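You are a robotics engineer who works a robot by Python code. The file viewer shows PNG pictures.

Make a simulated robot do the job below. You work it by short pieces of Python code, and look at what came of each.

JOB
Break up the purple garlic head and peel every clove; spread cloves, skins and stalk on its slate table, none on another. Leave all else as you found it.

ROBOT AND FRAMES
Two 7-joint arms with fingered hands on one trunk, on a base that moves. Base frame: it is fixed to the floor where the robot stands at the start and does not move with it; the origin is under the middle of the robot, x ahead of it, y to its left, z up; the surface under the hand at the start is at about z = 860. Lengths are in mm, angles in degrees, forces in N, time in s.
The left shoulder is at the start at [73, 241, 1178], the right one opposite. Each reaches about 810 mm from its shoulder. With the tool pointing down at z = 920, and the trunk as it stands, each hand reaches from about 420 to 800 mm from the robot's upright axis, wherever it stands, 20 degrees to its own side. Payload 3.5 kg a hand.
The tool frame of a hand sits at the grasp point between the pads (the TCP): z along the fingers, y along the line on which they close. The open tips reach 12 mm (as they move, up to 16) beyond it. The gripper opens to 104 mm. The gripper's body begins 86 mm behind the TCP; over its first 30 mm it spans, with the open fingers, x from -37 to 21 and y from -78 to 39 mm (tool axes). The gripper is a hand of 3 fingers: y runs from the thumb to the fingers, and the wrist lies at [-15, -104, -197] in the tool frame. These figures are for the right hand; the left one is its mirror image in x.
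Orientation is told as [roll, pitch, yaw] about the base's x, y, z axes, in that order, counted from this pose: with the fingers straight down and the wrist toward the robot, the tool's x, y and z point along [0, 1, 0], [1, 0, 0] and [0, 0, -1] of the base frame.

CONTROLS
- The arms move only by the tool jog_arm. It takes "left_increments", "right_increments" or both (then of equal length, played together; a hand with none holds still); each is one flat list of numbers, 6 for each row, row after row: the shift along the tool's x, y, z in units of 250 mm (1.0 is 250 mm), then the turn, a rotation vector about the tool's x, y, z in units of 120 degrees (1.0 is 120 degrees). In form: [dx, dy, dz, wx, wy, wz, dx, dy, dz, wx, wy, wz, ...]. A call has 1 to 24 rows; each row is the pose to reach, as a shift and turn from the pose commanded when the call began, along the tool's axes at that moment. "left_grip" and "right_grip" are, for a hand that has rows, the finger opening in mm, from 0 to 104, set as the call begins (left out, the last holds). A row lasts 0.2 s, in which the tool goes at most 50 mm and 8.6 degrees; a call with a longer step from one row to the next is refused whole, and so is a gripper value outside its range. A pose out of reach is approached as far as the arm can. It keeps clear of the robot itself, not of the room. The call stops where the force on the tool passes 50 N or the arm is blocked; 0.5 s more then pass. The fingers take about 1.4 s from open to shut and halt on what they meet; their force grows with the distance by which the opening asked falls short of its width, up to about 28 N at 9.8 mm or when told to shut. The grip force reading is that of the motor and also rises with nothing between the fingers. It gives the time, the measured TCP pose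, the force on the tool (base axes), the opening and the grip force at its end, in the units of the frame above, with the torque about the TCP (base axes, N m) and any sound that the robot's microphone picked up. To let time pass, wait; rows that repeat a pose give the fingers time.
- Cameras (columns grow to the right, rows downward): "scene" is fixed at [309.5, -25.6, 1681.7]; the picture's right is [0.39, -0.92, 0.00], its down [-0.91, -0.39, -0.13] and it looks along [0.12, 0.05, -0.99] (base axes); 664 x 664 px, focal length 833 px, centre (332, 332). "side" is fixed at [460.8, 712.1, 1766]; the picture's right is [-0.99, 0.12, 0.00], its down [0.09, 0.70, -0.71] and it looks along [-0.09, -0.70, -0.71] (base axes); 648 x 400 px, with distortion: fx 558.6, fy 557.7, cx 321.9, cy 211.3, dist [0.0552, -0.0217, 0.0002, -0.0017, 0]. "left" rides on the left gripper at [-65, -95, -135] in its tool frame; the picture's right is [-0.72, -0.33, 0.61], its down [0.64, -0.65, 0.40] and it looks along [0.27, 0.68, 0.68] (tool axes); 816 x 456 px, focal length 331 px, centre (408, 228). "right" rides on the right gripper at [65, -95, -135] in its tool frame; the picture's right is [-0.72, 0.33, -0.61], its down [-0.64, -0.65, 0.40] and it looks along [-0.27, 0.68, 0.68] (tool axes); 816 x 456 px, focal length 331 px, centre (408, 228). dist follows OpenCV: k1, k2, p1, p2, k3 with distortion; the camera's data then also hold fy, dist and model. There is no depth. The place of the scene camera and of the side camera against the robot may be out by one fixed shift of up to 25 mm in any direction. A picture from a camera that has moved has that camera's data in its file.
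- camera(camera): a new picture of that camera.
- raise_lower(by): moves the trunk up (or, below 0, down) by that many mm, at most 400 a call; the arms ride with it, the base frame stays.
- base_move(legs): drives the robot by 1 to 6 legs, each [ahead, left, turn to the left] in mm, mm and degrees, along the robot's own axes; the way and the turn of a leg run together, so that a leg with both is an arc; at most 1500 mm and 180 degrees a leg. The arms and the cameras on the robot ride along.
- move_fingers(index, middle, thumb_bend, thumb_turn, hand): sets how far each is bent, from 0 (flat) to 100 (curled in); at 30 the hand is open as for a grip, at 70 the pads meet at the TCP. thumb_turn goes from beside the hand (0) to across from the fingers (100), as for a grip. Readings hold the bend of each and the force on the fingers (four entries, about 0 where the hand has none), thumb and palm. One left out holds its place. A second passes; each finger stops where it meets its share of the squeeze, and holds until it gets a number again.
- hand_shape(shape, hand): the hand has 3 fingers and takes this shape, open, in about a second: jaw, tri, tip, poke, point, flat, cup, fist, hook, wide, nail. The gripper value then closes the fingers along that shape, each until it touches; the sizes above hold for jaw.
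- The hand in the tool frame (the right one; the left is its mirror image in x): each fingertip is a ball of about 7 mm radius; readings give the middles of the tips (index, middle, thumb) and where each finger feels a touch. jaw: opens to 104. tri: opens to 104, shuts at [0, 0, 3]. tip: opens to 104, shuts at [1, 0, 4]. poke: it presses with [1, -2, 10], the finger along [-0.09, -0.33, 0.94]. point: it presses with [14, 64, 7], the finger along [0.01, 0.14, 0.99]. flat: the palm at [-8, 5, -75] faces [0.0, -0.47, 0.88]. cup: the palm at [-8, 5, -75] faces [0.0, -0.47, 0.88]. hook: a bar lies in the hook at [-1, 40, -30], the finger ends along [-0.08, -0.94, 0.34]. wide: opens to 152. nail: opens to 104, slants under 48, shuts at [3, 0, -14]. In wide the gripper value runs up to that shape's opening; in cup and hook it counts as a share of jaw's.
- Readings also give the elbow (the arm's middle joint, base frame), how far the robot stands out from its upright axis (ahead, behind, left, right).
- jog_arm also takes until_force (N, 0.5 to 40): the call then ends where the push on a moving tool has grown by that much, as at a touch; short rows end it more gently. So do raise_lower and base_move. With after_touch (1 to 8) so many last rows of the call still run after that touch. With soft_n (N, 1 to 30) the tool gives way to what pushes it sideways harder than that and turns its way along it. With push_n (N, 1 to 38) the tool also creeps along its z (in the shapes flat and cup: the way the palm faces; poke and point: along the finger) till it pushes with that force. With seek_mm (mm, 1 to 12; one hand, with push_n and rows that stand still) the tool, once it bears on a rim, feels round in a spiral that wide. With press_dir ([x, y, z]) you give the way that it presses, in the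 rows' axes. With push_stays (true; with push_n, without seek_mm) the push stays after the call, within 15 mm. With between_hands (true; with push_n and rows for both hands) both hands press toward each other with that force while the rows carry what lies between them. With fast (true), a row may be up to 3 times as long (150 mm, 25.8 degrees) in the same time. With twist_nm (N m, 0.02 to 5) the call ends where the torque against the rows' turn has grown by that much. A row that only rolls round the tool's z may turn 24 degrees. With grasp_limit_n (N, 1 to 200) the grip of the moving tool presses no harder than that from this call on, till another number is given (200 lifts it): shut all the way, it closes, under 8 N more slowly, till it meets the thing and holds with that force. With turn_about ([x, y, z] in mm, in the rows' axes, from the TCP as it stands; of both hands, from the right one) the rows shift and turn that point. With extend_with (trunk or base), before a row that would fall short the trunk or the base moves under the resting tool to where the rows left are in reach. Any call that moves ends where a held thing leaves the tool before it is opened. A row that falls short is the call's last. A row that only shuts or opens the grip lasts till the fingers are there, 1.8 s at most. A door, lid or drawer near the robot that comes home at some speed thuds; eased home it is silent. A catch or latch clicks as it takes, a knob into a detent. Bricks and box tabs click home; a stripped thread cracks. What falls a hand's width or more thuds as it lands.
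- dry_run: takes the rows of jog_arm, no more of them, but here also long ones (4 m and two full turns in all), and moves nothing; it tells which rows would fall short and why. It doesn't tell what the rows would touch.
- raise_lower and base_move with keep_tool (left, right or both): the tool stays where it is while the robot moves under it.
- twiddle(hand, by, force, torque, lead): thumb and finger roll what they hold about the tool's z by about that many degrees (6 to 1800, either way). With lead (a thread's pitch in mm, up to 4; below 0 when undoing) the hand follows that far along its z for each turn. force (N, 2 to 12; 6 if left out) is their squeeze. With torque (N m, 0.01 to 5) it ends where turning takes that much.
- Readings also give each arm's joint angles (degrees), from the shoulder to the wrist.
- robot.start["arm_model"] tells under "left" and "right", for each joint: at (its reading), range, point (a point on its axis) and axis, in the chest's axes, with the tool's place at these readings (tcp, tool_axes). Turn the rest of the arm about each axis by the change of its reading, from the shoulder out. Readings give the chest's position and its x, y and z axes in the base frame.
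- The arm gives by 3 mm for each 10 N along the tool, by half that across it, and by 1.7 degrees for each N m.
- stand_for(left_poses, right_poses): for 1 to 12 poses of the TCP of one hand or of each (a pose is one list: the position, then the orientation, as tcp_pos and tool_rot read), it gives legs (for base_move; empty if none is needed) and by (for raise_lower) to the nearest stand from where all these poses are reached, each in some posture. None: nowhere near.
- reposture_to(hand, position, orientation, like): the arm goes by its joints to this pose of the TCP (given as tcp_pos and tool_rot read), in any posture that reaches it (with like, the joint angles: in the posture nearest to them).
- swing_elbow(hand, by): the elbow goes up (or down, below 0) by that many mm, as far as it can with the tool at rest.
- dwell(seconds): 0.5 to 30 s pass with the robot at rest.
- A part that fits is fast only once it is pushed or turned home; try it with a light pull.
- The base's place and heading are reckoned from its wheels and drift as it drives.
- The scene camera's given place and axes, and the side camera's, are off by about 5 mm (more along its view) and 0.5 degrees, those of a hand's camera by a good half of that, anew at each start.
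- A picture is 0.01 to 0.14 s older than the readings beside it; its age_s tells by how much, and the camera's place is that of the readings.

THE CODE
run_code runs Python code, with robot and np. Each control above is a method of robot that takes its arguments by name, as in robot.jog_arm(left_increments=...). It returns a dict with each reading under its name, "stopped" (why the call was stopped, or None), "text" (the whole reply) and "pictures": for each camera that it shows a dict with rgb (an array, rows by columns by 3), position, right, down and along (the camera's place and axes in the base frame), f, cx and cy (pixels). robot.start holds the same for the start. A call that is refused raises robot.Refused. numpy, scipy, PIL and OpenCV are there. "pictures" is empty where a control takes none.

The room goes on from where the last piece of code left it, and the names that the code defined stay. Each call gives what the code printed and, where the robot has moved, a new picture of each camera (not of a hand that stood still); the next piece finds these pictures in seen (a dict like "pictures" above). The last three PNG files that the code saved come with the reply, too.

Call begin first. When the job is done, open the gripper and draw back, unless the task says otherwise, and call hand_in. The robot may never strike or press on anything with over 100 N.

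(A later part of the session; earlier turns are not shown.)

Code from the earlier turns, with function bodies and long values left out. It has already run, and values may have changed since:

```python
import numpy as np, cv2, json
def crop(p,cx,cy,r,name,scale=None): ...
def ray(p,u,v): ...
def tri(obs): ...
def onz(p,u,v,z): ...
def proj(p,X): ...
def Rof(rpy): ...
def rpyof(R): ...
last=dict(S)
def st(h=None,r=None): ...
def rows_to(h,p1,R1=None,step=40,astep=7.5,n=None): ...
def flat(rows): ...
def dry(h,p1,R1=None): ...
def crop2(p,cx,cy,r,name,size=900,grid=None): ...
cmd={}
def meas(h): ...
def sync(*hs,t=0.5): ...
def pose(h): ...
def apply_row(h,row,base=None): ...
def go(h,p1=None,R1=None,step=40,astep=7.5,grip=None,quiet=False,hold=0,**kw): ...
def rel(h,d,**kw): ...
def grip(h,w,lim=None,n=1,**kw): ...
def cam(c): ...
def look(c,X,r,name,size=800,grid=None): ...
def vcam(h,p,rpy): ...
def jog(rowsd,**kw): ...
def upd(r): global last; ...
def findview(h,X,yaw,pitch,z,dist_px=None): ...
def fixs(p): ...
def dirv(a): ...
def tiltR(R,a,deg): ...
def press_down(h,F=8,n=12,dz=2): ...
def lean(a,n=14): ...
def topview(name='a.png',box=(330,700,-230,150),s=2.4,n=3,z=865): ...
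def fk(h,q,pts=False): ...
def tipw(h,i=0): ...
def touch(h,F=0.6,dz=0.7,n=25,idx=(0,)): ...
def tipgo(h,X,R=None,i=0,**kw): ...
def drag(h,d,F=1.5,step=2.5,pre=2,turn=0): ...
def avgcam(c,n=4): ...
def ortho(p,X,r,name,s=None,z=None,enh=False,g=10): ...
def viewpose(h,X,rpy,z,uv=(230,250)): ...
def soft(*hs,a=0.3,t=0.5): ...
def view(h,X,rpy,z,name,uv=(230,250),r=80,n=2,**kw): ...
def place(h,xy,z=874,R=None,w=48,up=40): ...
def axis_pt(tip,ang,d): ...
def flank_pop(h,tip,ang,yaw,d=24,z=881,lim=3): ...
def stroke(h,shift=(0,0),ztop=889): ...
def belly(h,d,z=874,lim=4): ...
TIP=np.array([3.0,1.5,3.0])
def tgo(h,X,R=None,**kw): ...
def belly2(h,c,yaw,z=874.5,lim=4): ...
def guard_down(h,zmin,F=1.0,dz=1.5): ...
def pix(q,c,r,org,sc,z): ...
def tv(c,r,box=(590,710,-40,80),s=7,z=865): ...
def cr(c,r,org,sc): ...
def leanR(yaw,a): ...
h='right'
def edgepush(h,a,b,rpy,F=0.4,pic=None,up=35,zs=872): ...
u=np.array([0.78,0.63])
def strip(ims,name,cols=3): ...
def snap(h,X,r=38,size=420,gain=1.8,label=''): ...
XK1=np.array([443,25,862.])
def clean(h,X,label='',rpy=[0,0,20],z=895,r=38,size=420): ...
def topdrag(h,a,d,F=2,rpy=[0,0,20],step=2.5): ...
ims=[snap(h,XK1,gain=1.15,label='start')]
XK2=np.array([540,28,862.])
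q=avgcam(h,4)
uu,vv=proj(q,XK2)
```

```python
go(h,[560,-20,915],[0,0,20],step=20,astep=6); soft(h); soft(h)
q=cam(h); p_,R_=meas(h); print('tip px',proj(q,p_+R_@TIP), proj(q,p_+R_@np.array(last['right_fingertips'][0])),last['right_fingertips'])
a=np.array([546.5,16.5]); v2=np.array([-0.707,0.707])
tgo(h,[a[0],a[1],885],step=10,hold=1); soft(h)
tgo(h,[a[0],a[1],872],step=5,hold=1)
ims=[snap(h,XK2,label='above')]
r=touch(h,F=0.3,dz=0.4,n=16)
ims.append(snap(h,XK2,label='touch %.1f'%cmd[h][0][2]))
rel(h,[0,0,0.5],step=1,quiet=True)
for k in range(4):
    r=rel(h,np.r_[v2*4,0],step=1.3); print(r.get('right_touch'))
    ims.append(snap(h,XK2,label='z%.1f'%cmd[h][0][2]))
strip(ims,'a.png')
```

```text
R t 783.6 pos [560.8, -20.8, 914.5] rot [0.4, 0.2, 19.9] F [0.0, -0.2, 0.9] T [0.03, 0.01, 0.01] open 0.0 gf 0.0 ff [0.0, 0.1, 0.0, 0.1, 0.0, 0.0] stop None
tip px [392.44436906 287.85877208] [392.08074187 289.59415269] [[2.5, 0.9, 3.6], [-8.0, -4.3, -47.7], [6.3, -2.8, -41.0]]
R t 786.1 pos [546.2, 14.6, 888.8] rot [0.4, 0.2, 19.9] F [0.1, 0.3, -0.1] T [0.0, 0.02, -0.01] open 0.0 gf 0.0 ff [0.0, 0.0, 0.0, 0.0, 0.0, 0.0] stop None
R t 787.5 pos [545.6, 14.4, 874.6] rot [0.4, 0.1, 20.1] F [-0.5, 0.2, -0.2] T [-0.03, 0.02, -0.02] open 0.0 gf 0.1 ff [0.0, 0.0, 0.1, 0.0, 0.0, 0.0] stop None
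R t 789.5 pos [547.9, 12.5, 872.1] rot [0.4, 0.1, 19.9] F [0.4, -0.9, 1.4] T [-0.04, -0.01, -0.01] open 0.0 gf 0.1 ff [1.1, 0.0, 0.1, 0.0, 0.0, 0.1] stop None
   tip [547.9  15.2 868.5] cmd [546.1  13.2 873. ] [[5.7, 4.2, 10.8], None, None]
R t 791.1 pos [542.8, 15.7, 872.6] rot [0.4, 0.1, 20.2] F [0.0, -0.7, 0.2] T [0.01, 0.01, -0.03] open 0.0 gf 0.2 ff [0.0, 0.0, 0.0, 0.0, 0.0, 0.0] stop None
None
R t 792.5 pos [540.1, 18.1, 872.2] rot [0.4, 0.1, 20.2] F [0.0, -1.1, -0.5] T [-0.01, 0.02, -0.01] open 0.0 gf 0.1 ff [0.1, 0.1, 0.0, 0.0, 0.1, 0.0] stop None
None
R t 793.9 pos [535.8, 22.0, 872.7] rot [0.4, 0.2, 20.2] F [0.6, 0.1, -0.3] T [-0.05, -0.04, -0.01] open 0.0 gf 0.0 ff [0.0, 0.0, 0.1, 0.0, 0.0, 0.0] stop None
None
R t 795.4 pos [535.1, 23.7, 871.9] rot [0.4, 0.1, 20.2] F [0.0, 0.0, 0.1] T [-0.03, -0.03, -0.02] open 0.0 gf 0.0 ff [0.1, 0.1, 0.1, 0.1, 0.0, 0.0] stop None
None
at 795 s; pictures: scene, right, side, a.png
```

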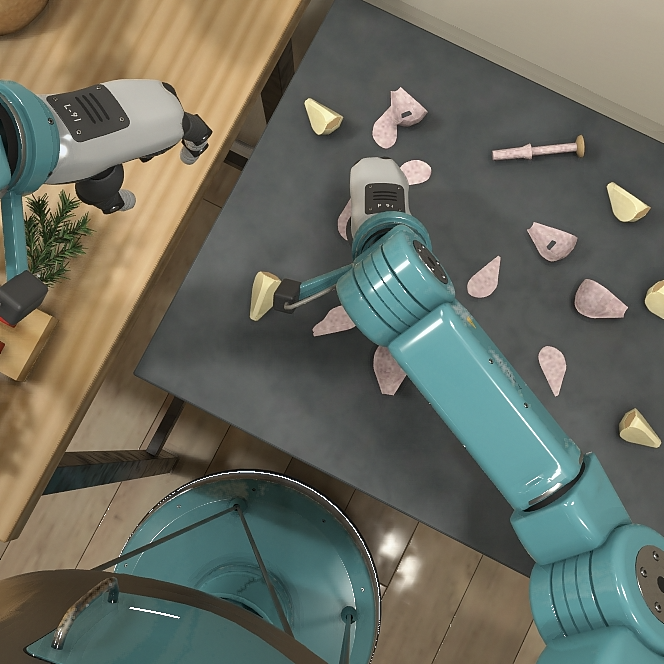

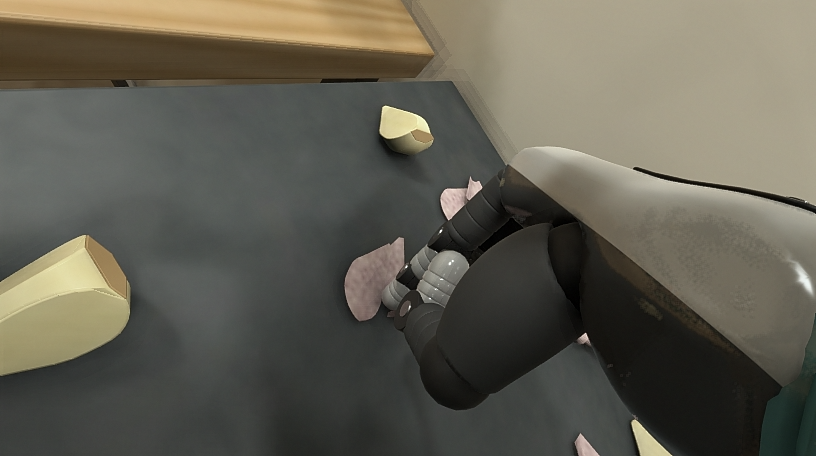

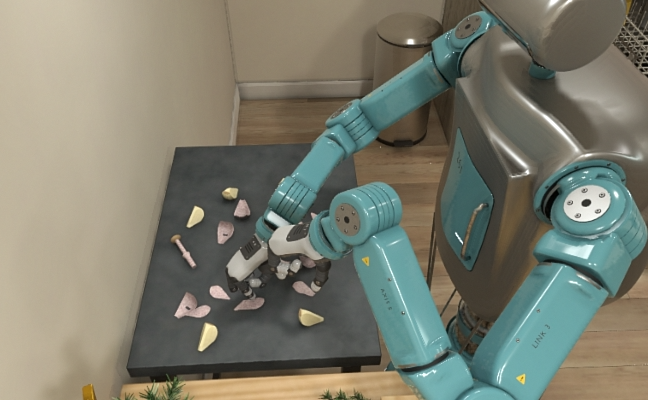

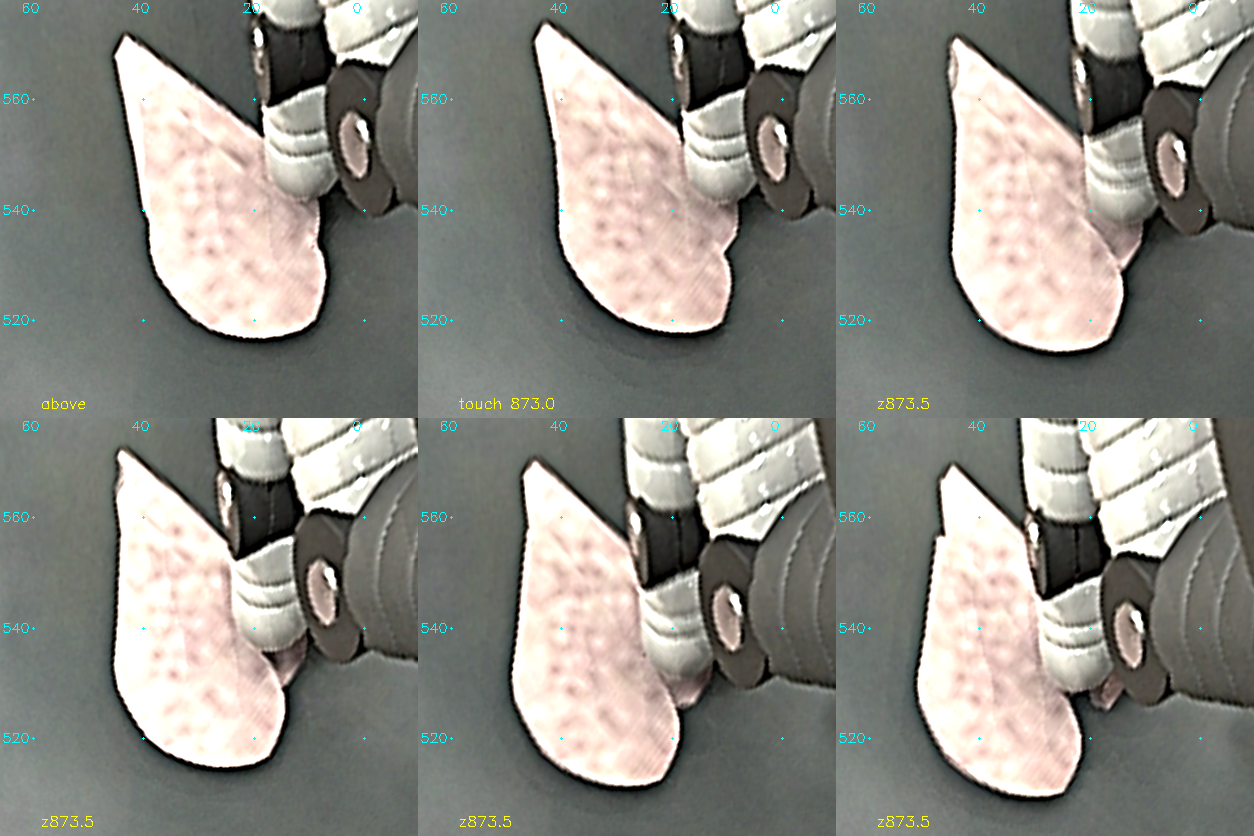

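```python
ims=[]
XK=[525,42,862]
for k in range(6):
    r=rel(h,np.r_[v2*4.5,0],step=1.5); print(r.get('right_touch'))
    ims.append(snap(h,XK,r=45,gain=1.3,label='z%.1f'%cmd[h][0][2]))
strip(ims,'a.png')
```

```text
R t 796.3 pos [532.0, 27.6, 873.3] rot [0.4, 0.1, 20.2] F [0.5, -0.1, 0.6] T [-0.01, 0.03, 0.0] open 0.0 gf 0.1 ff [0.0, 0.1, 0.1, 0.0, 0.0, 0.0] stop None
None
R t 797.2 pos [527.6, 30.7, 872.6] rot [0.4, 0.1, 20.2] F [0.0, 1.2, -1.1] T [-0.01, -0.02, -0.02] open 0.0 gf 0.0 ff [0.0, 0.0, 0.0, 0.0, 0.0, 0.0] stop None
None
R t 798.1 pos [524.4, 34.2, 873.2] rot [0.4, 0.1, 20.2] F [0.3, 0.4, 0.1] T [0.03, -0.01, -0.01] open 0.0 gf 0.1 ff [0.0, 0.0, 0.0, 0.1, 0.0, 0.0] stop None
None
R t 799.0 pos [521.4, 37.0, 872.7] rot [0.4, 0.1, 20.2] F [-0.2, -0.3, 0.4] T [0.01, 0.03, 0.0] open 0.0 gf 0.1 ff [0.0, 0.1, 0.0, 0.1, 0.0, 0.0] stop None
None
R t 799.9 pos [517.9, 40.0, 872.0] rot [0.5, 0.1, 20.2] F [0.5, 0.5, -0.8] T [0.05, 0.0, 0.0] open 0.0 gf 0.0 ff [0.0, 0.0, 0.2, 0.0, 0.0, 0.0] stop None
None
R t 800.9 pos [515.9, 43.8, 871.7] rot [0.4, 0.1, 20.2] F [0.6, -0.8, 0.8] T [0.0, 0.01, 0.0] open 0.0 gf 0.1 ff [0.5, 0.0, 0.0, 0.1, 0.1, 0.0] stop None
[[5.3, 4.5, 11.1], None, None]
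at 801 s; pictures: scene, right, side, a.png
```

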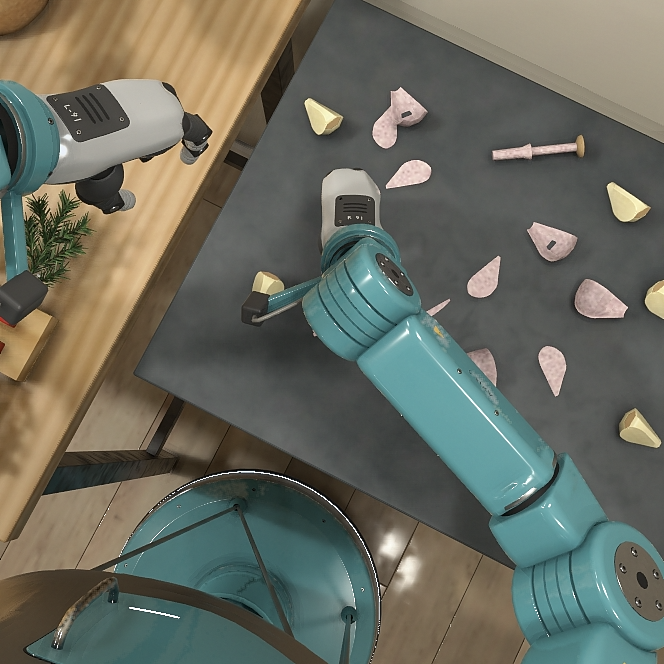

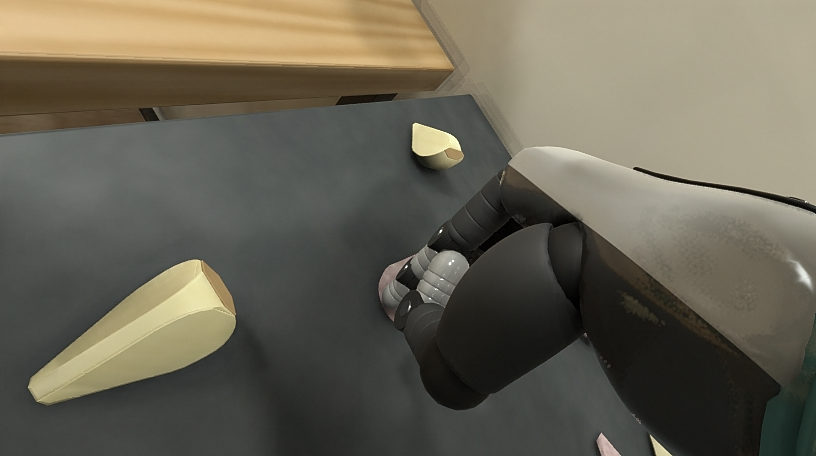

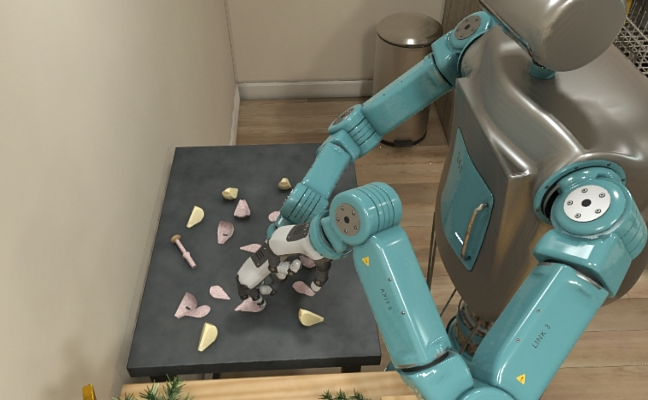

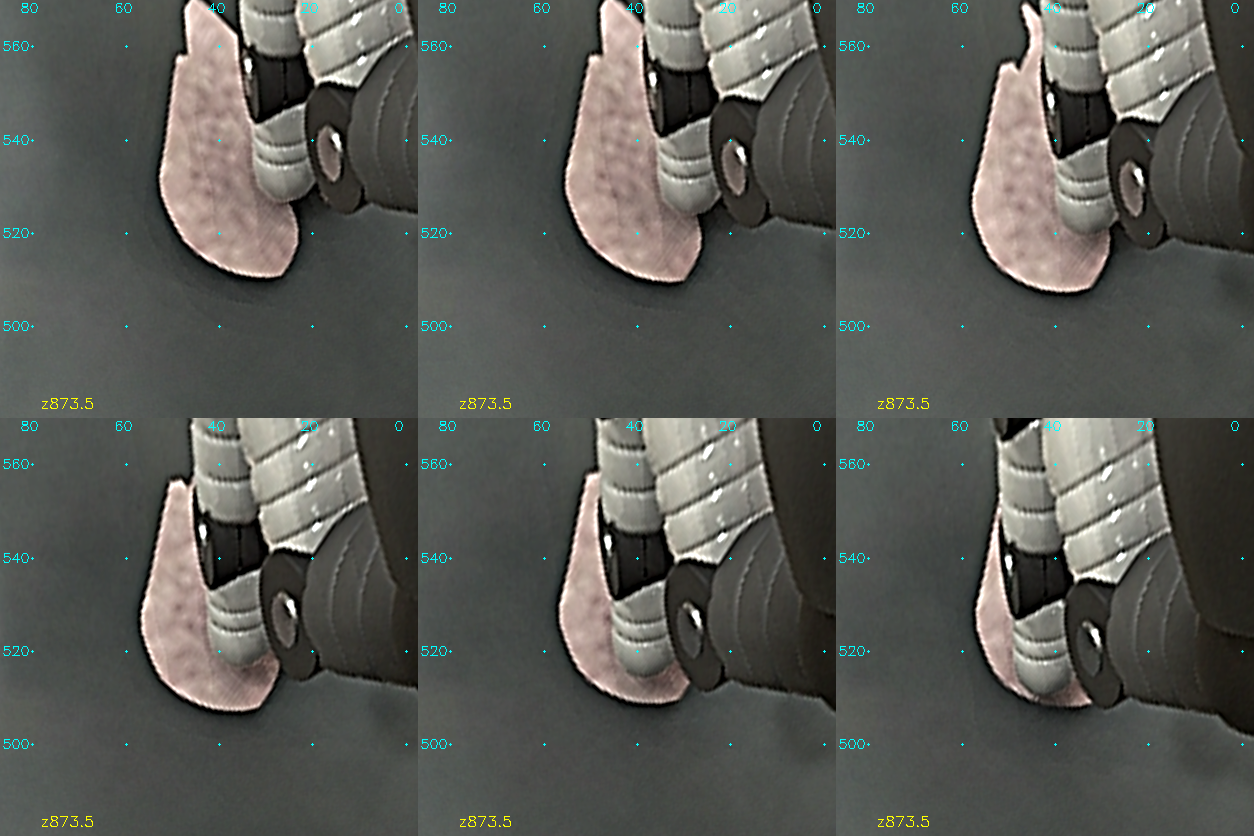

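```python
rel(h,[0,0,22],step=6)
XK2=np.array([537,35,862.])
q,_=view(h,XK2,[0,0,20],895,'a.png',uv=(200,230),r=80,n=4)
ortho(q,XK2,38,'b.png',enh=1.5,z=862.5)
```

```text
R t 802.1 pos [515.9, 42.9, 894.9] rot [0.4, 0.1, 19.9] F [-1.0, -0.3, 0.2] T [0.03, 0.0, 0.05] open 0.0 gf 0.1 ff [0.0, 0.0, 0.1, 0.0, 0.0, 0.1] stop None
R t 803.5 pos [589.5, -46.9, 892.3] rot [-0.1, 0.2, 19.5] F [-0.5, -0.3, -0.8] T [-0.01, 0.01, 0.0] open 0.0 gf 0.1 ff [0.1, 0.0, 0.0, 0.0, 0.0, 0.0] stop None
a.png origin 120 146 scale 5.625
at 804 s; pictures: scene, right, side, a.png, b.png
```

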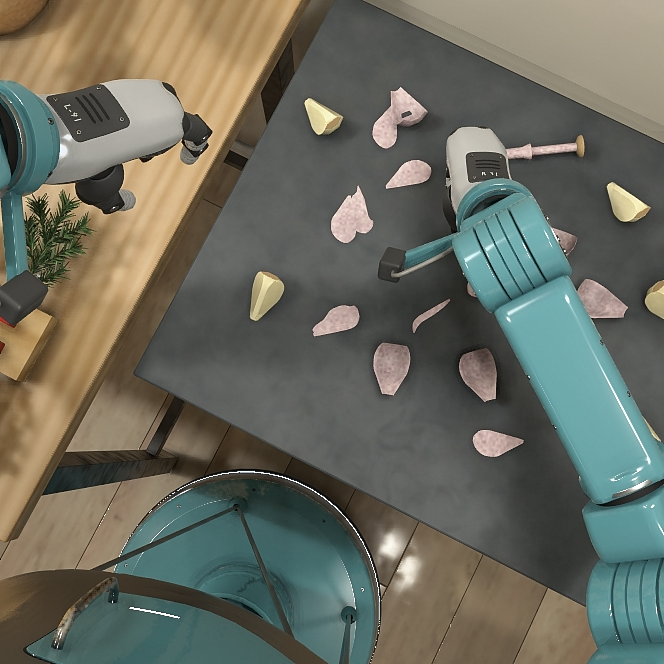

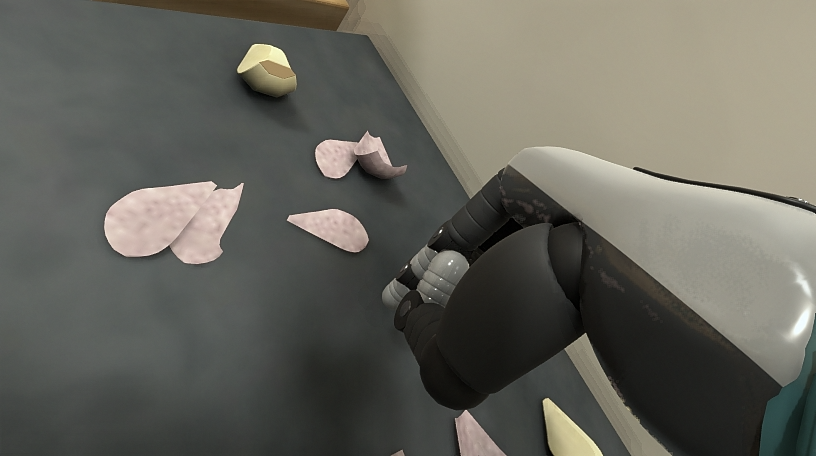

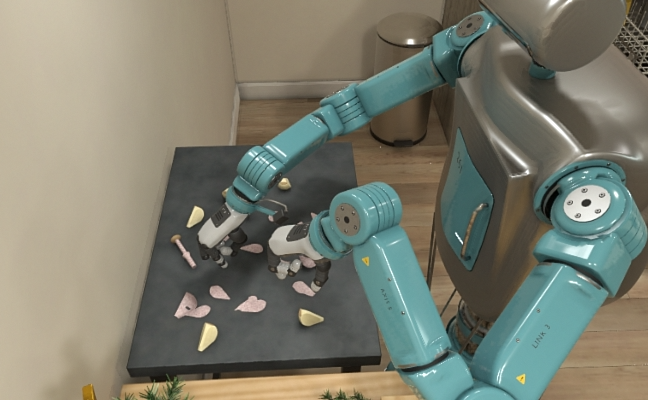

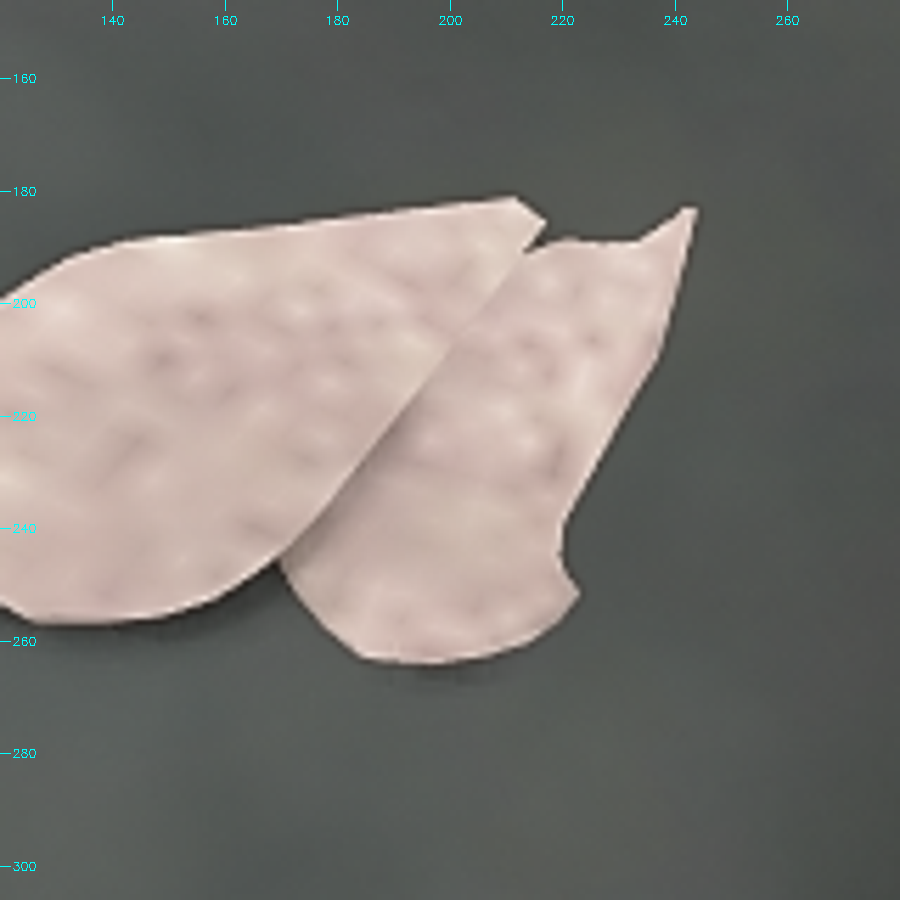

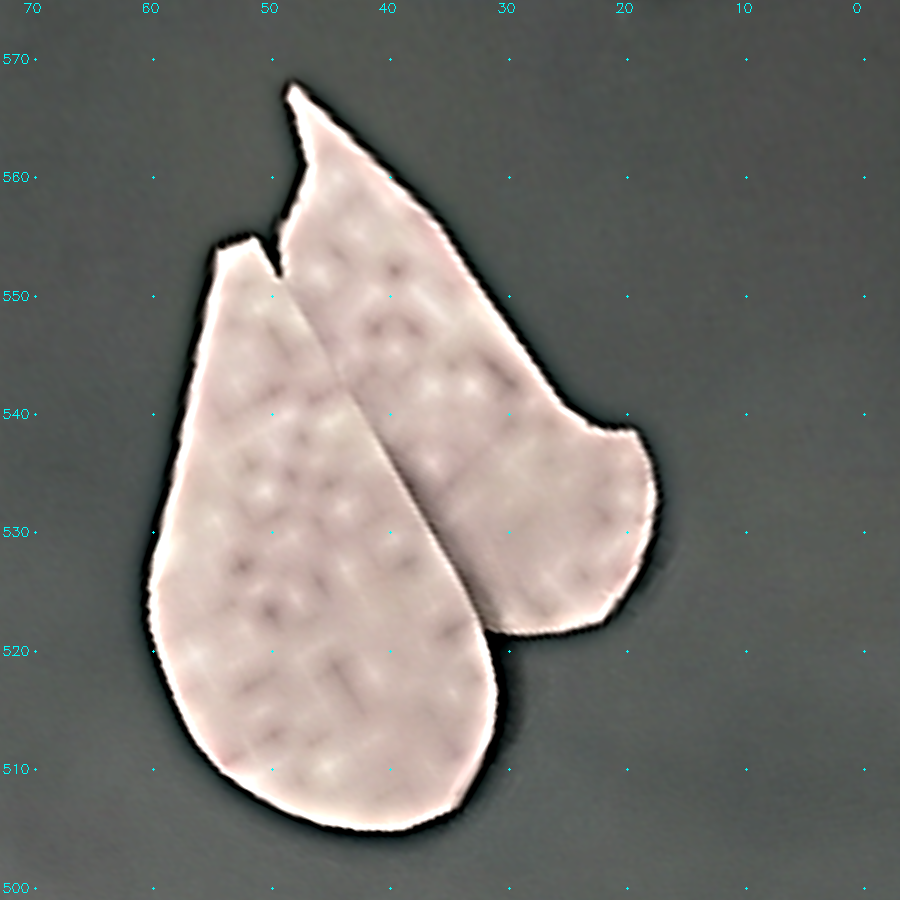

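```python
a=np.array([536.0,30.0]); v2=np.array([-0.42,0.907])
tgo(h,[a[0],a[1],890],step=25,hold=1); soft(h)
tgo(h,[a[0],a[1],872],step=5,hold=1)
r=touch(h,F=0.3,dz=0.4,n=16)
XK=[528,48,862]
ims=[snap(h,XK,r=45,gain=1.3,label='touch %.1f'%cmd[h][0][2])]
rel(h,[0,0,0.3],step=1,quiet=True)
for k in range(5):
    r=rel(h,np.r_[v2*5,0],step=1.7); print(r.get('right_touch'))
    ims.append(snap(h,XK,r=45,gain=1.3,label='z%.1f'%cmd[h][0][2]))
strip(ims,'a.png')
```

```text
R t 805.5 pos [534.6, 26.9, 893.6] rot [-0.2, 0.2, 19.5] F [0.2, 0.0, 0.3] T [-0.02, -0.01, -0.01] open 0.0 gf 0.1 ff [0.0, 0.1, 0.1, 0.0, 0.0, 0.0] stop None
R t 807.2 pos [535.8, 26.7, 875.3] rot [-0.2, 0.2, 19.5] F [0.5, 0.1, 0.5] T [0.01, -0.03, -0.01] open 0.0 gf 0.0 ff [0.0, 0.1, 0.1, 0.1, 0.0, 0.0] stop None
R t 809.7 pos [534.7, 26.8, 871.3] rot [-0.2, 0.1, 19.5] F [0.3, 0.7, 0.4] T [-0.01, -0.01, 0.02] open 0.0 gf 0.1 ff [0.4, 0.0, 0.0, 0.0, 0.1, 0.0] stop None
   tip [535.2  29.7 867.8] cmd [535.6  26.7 872.2] [[5.2, 3.6, 11.4], None, None]
R t 811.1 pos [534.2, 32.7, 871.4] rot [-0.2, 0.2, 19.5] F [1.2, 0.5, -0.3] T [-0.01, 0.01, 0.0] open 0.0 gf 0.1 ff [0.3, 0.0, 0.0, 0.1, 0.0, 0.1] stop None
[[4.9, 3.4, 11.9], None, None]
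R t 812.1 pos [531.9, 35.3, 873.4] rot [-0.2, 0.2, 19.5] F [-0.5, 0.9, -0.3] T [-0.02, 0.0, -0.02] open 0.0 gf 0.0 ff [0.1, 0.1, 0.0, 0.0, 0.1, 0.0] stop None
None
R t 813.2 pos [529.1, 40.0, 872.2] rot [-0.2, 0.2, 19.5] F [0.1, 0.2, 0.4] T [0.03, -0.02, 0.01] open 0.0 gf 0.1 ff [0.4, 0.1, 0.1, 0.0, 0.1, 0.1] stop None
None
R t 814.1 pos [528.7, 44.8, 873.0] rot [-0.2, 0.2, 19.5] F [0.2, 0.0, -0.4] T [-0.01, 0.0, 0.0] open 0.0 gf 0.1 ff [0.1, 0.0, 0.0, 0.0, 0.1, 0.0] stop None
None
R t 815.5 pos [524.5, 48.8, 872.9] rot [-0.2, 0.2, 19.5] F [-0.4, 0.0, 0.2] T [0.03, -0.02, -0.03] open 0.0 gf 0.1 ff [0.2, 0.2, 0.1, 0.1, 0.0, 0.0] stop None
None
at 816 s; pictures: scene, right, side, a.png
```

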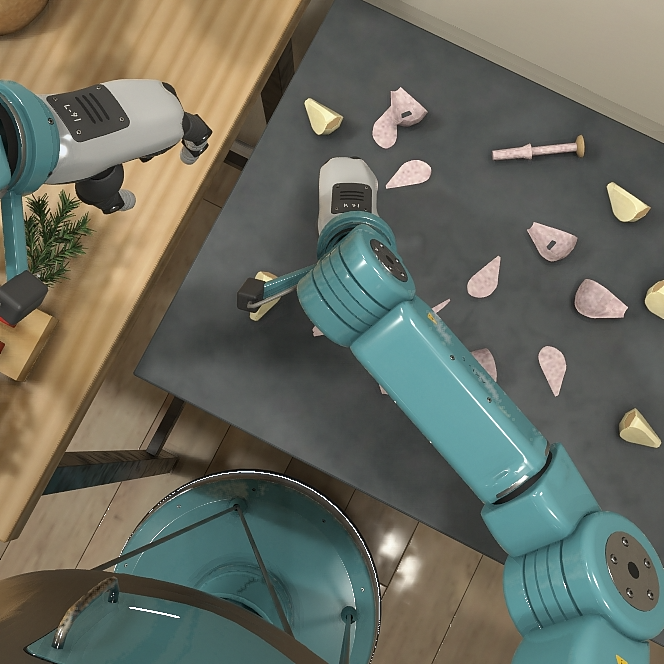

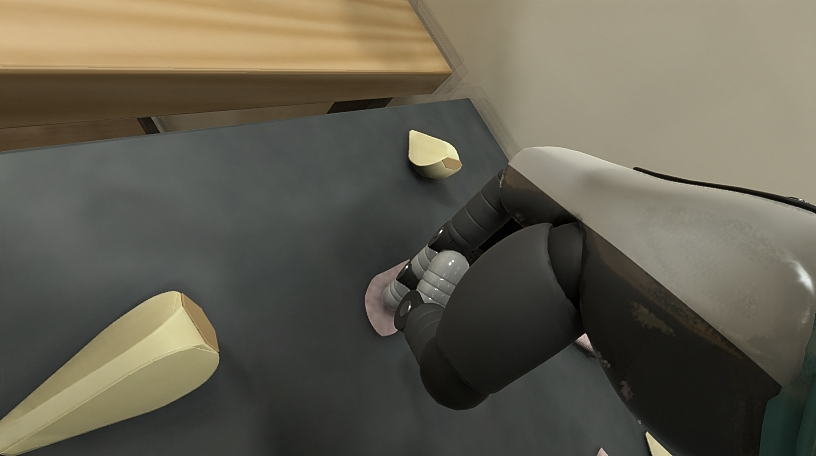

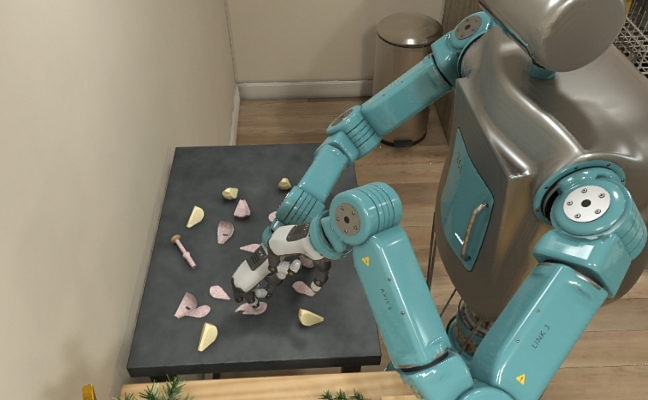

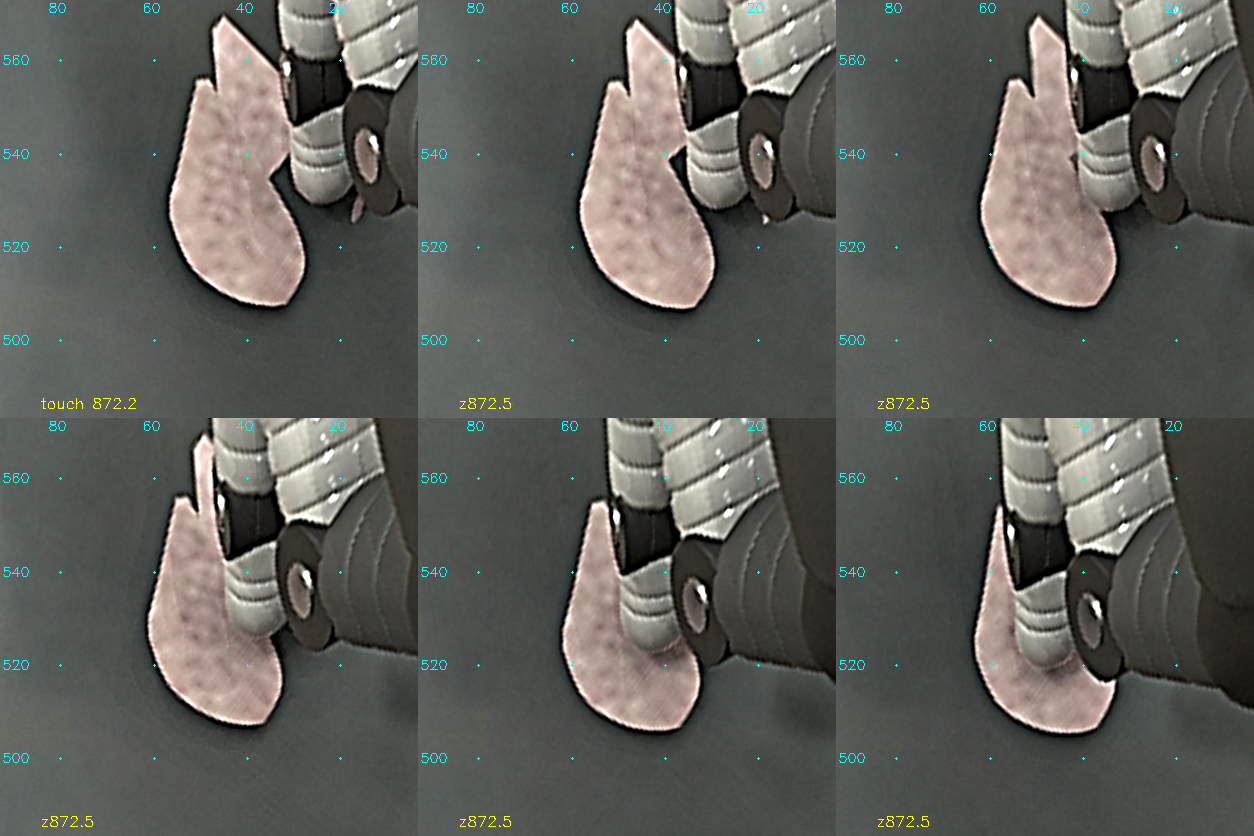

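```python
rel(h,[0,0,22],step=6)
XK2=np.array([532,42,862.])
q,_=view(h,XK2,[0,0,20],895,'a.png',uv=(200,230),r=90,n=4)
ortho(q,XK2,40,'b.png',enh=1.5,z=862.5)
```

```text
R t 816.6 pos [524.4, 49.0, 893.1] rot [-0.2, 0.1, 19.5] F [0.8, -0.4, -0.5] T [-0.01, -0.06, -0.02] open 0.0 gf 0.0 ff [0.1, 0.1, 0.0, 0.0, 0.0, 0.0] stop None
R t 818.1 pos [584.0, -37.9, 893.7] rot [0.0, 0.1, 20.1] F [-0.5, 0.5, 0.4] T [-0.01, -0.02, 0.0] open 0.0 gf 0.1 ff [0.0, 0.0, 0.0, 0.0, 0.0, 0.0] stop None
a.png origin 109 141 scale 5.0
at 819 s; pictures: scene, right, side, a.png, b.png
```

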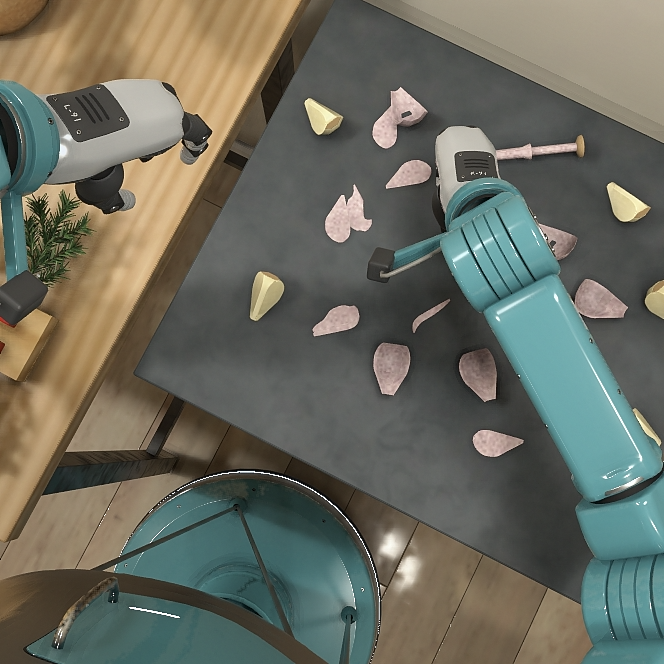

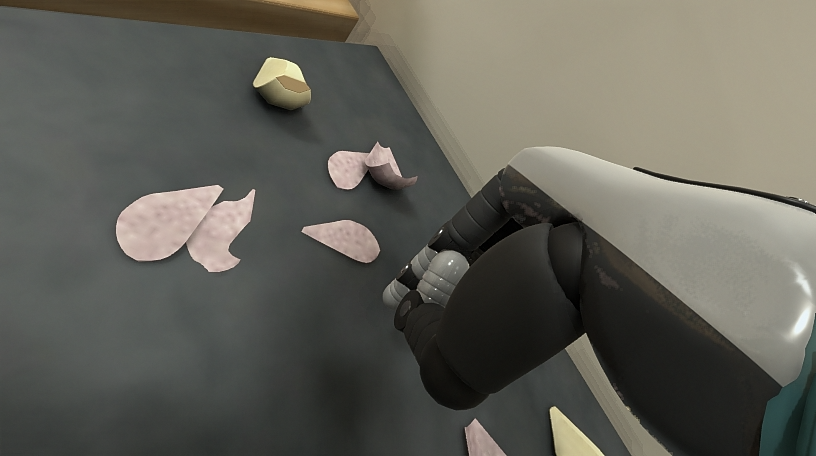

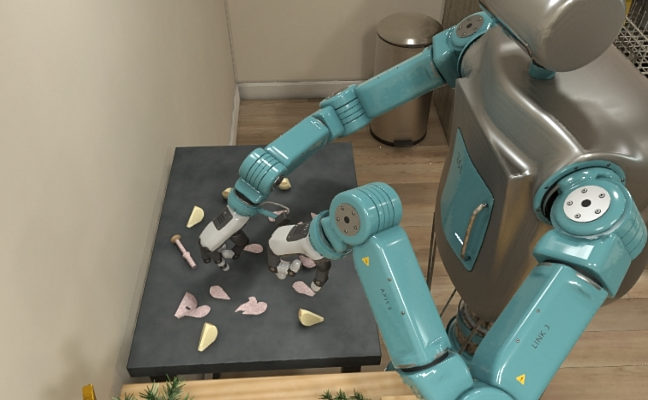

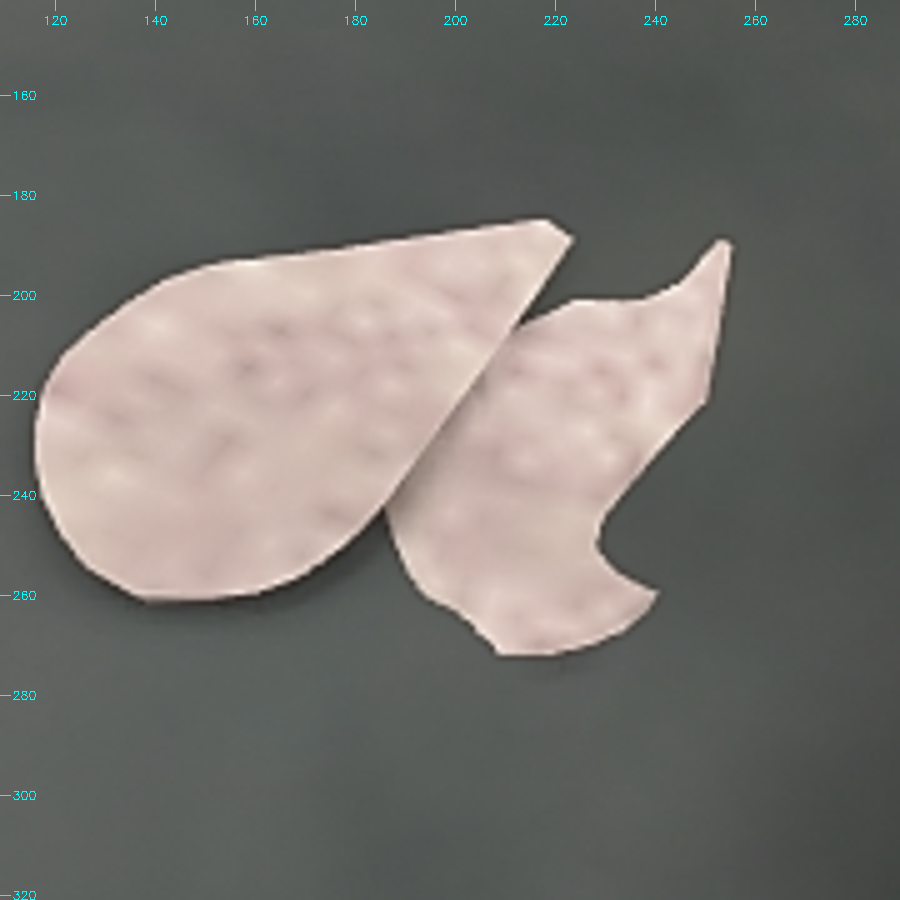

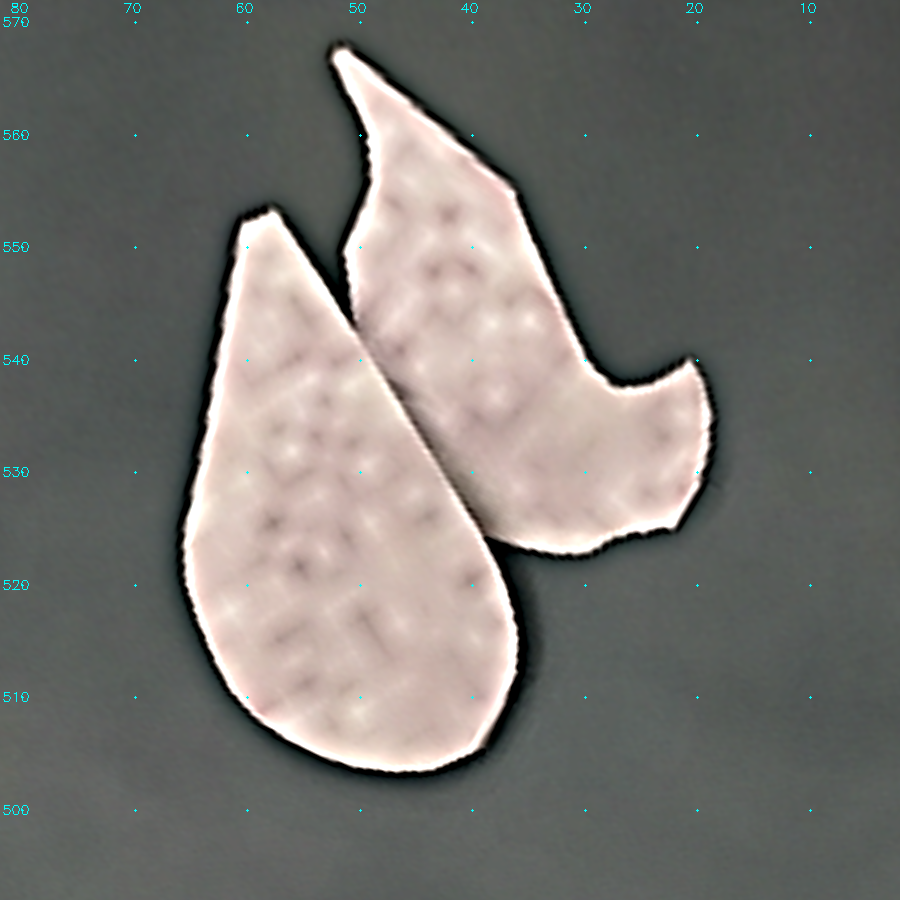

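```python
edgepush(h,(518,30),(526,68),[0,0,20],F=0.3,pic='c.png',up=22)
XK2=np.array([535,58,862.])
q,_=view(h,XK2,[0,0,20],905,'a.png',uv=(200,230),r=110,n=3)
ortho(q,XK2,55,'b.png',enh=1.0,z=862.5)
```

```text
R t 824.4 pos [518.7, 27.1, 871.4] rot [0.0, 0.1, 20.1] F [-0.1, -0.3, 0.7] T [0.01, 0.02, -0.04] open 0.0 gf 0.1 ff [1.0, 0.1, 0.0, 0.1, 0.0, 0.0] stop None
   tip [519.1  30.  867.9] cmd [517.6  26.7 871.4] [[5.3, 2.8, 10.9], None, None]
c.png origin 305 209 scale 5.0
R t 827.9 pos [525.4, 65.6, 871.3] rot [0.0, 0.1, 20.1] F [0.2, 0.0, 0.0] T [0.0, 0.02, -0.01] open 0.0 gf 0.0 ff [0.0, 0.1, 0.1, 0.0, 0.0, 0.0] stop None
None
R t 831.3 pos [582.2, -25.7, 904.9] rot [0.0, 0.2, 20.1] F [0.3, 0.0, -0.7] T [0.02, 0.0, -0.02] open 0.0 gf 0.0 ff [0.0, 0.0, 0.0, 0.1, 0.0, 0.0] stop None
a.png origin 89 119 scale 4.090909090909091
at 832 s; pictures: scene, right, side, c.png, a.png, b.png
```

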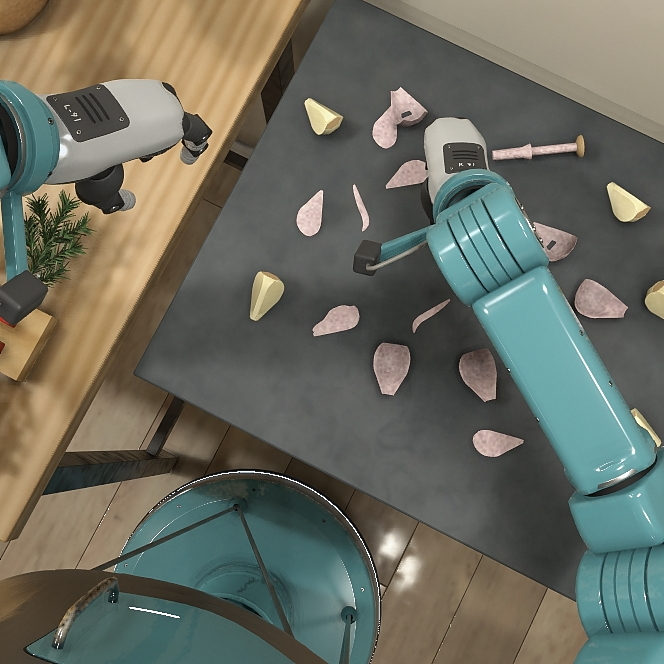

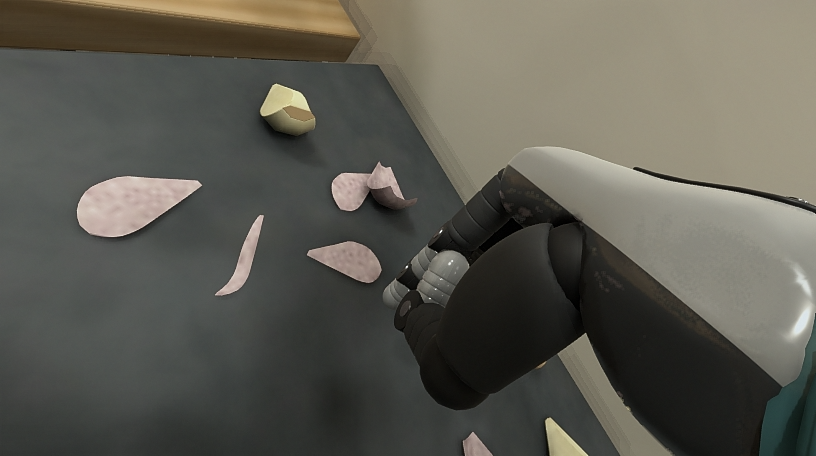

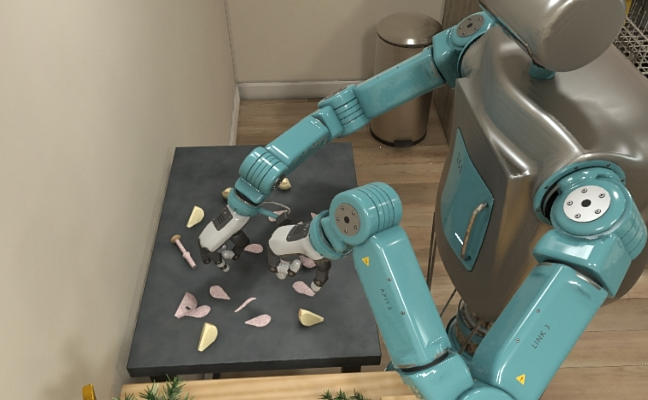

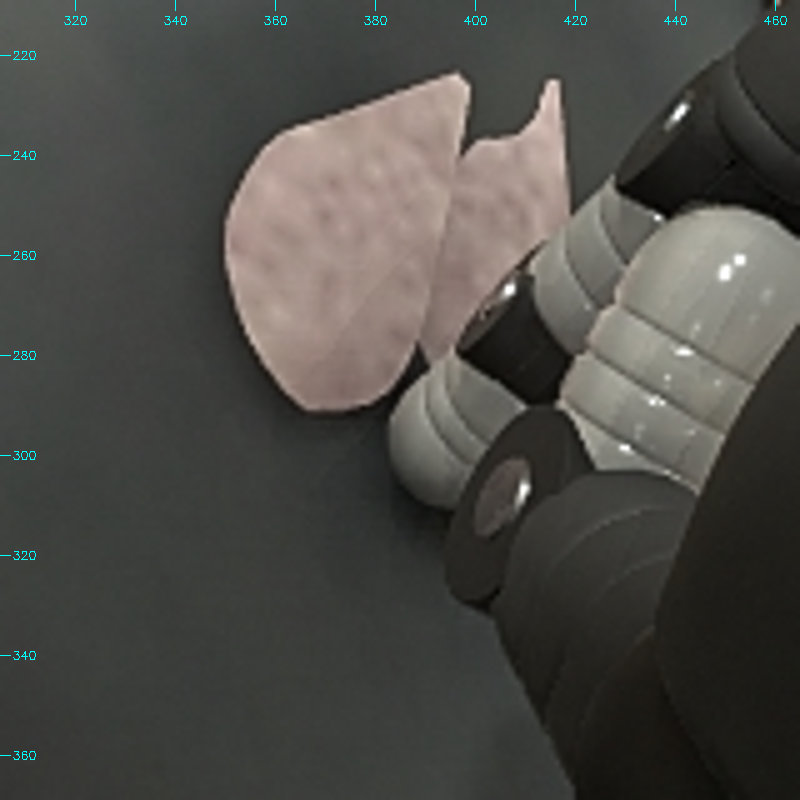

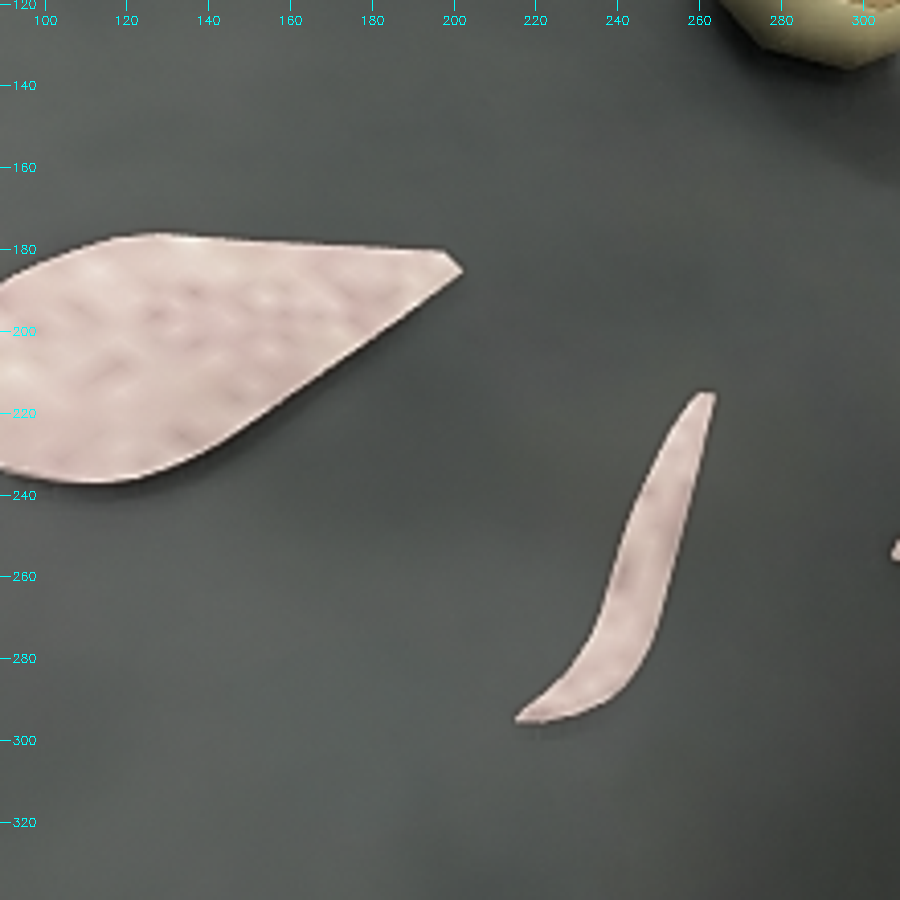

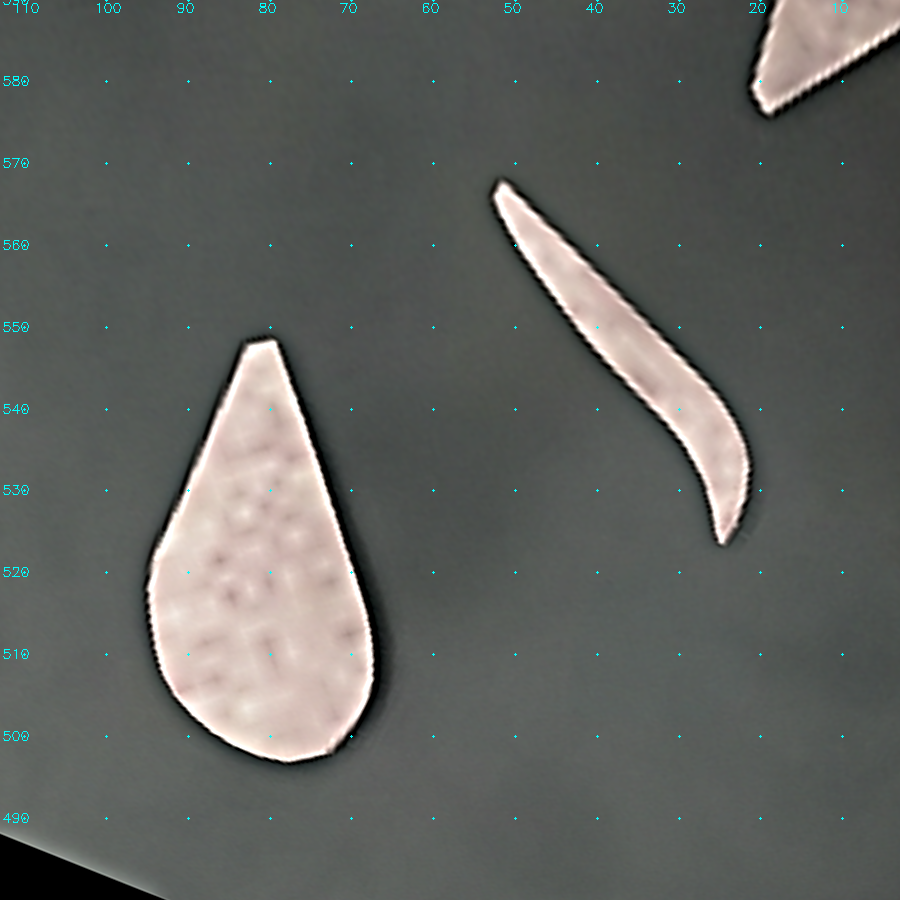

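```python
XK1=np.array([428,14,862.])
q,_=view(h,XK1,[0,0,20],895,'a.png',uv=(200,230),r=80,n=4)
ortho(q,XK1,35,'b.png',enh=1.5,z=862.5)
```

```text
R t 833.3 pos [480.1, -65.1, 892.8] rot [-0.1, -0.3, 20.1] F [0.7, 0.9, 0.0] T [-0.02, 0.02, -0.01] open 0.0 gf 0.0 ff [0.0, 0.1, 0.1, 0.0, 0.0, 0.1] stop None
a.png origin 122 149 scale 5.625
at 834 s; pictures: scene, right, side, a.png, b.png
```

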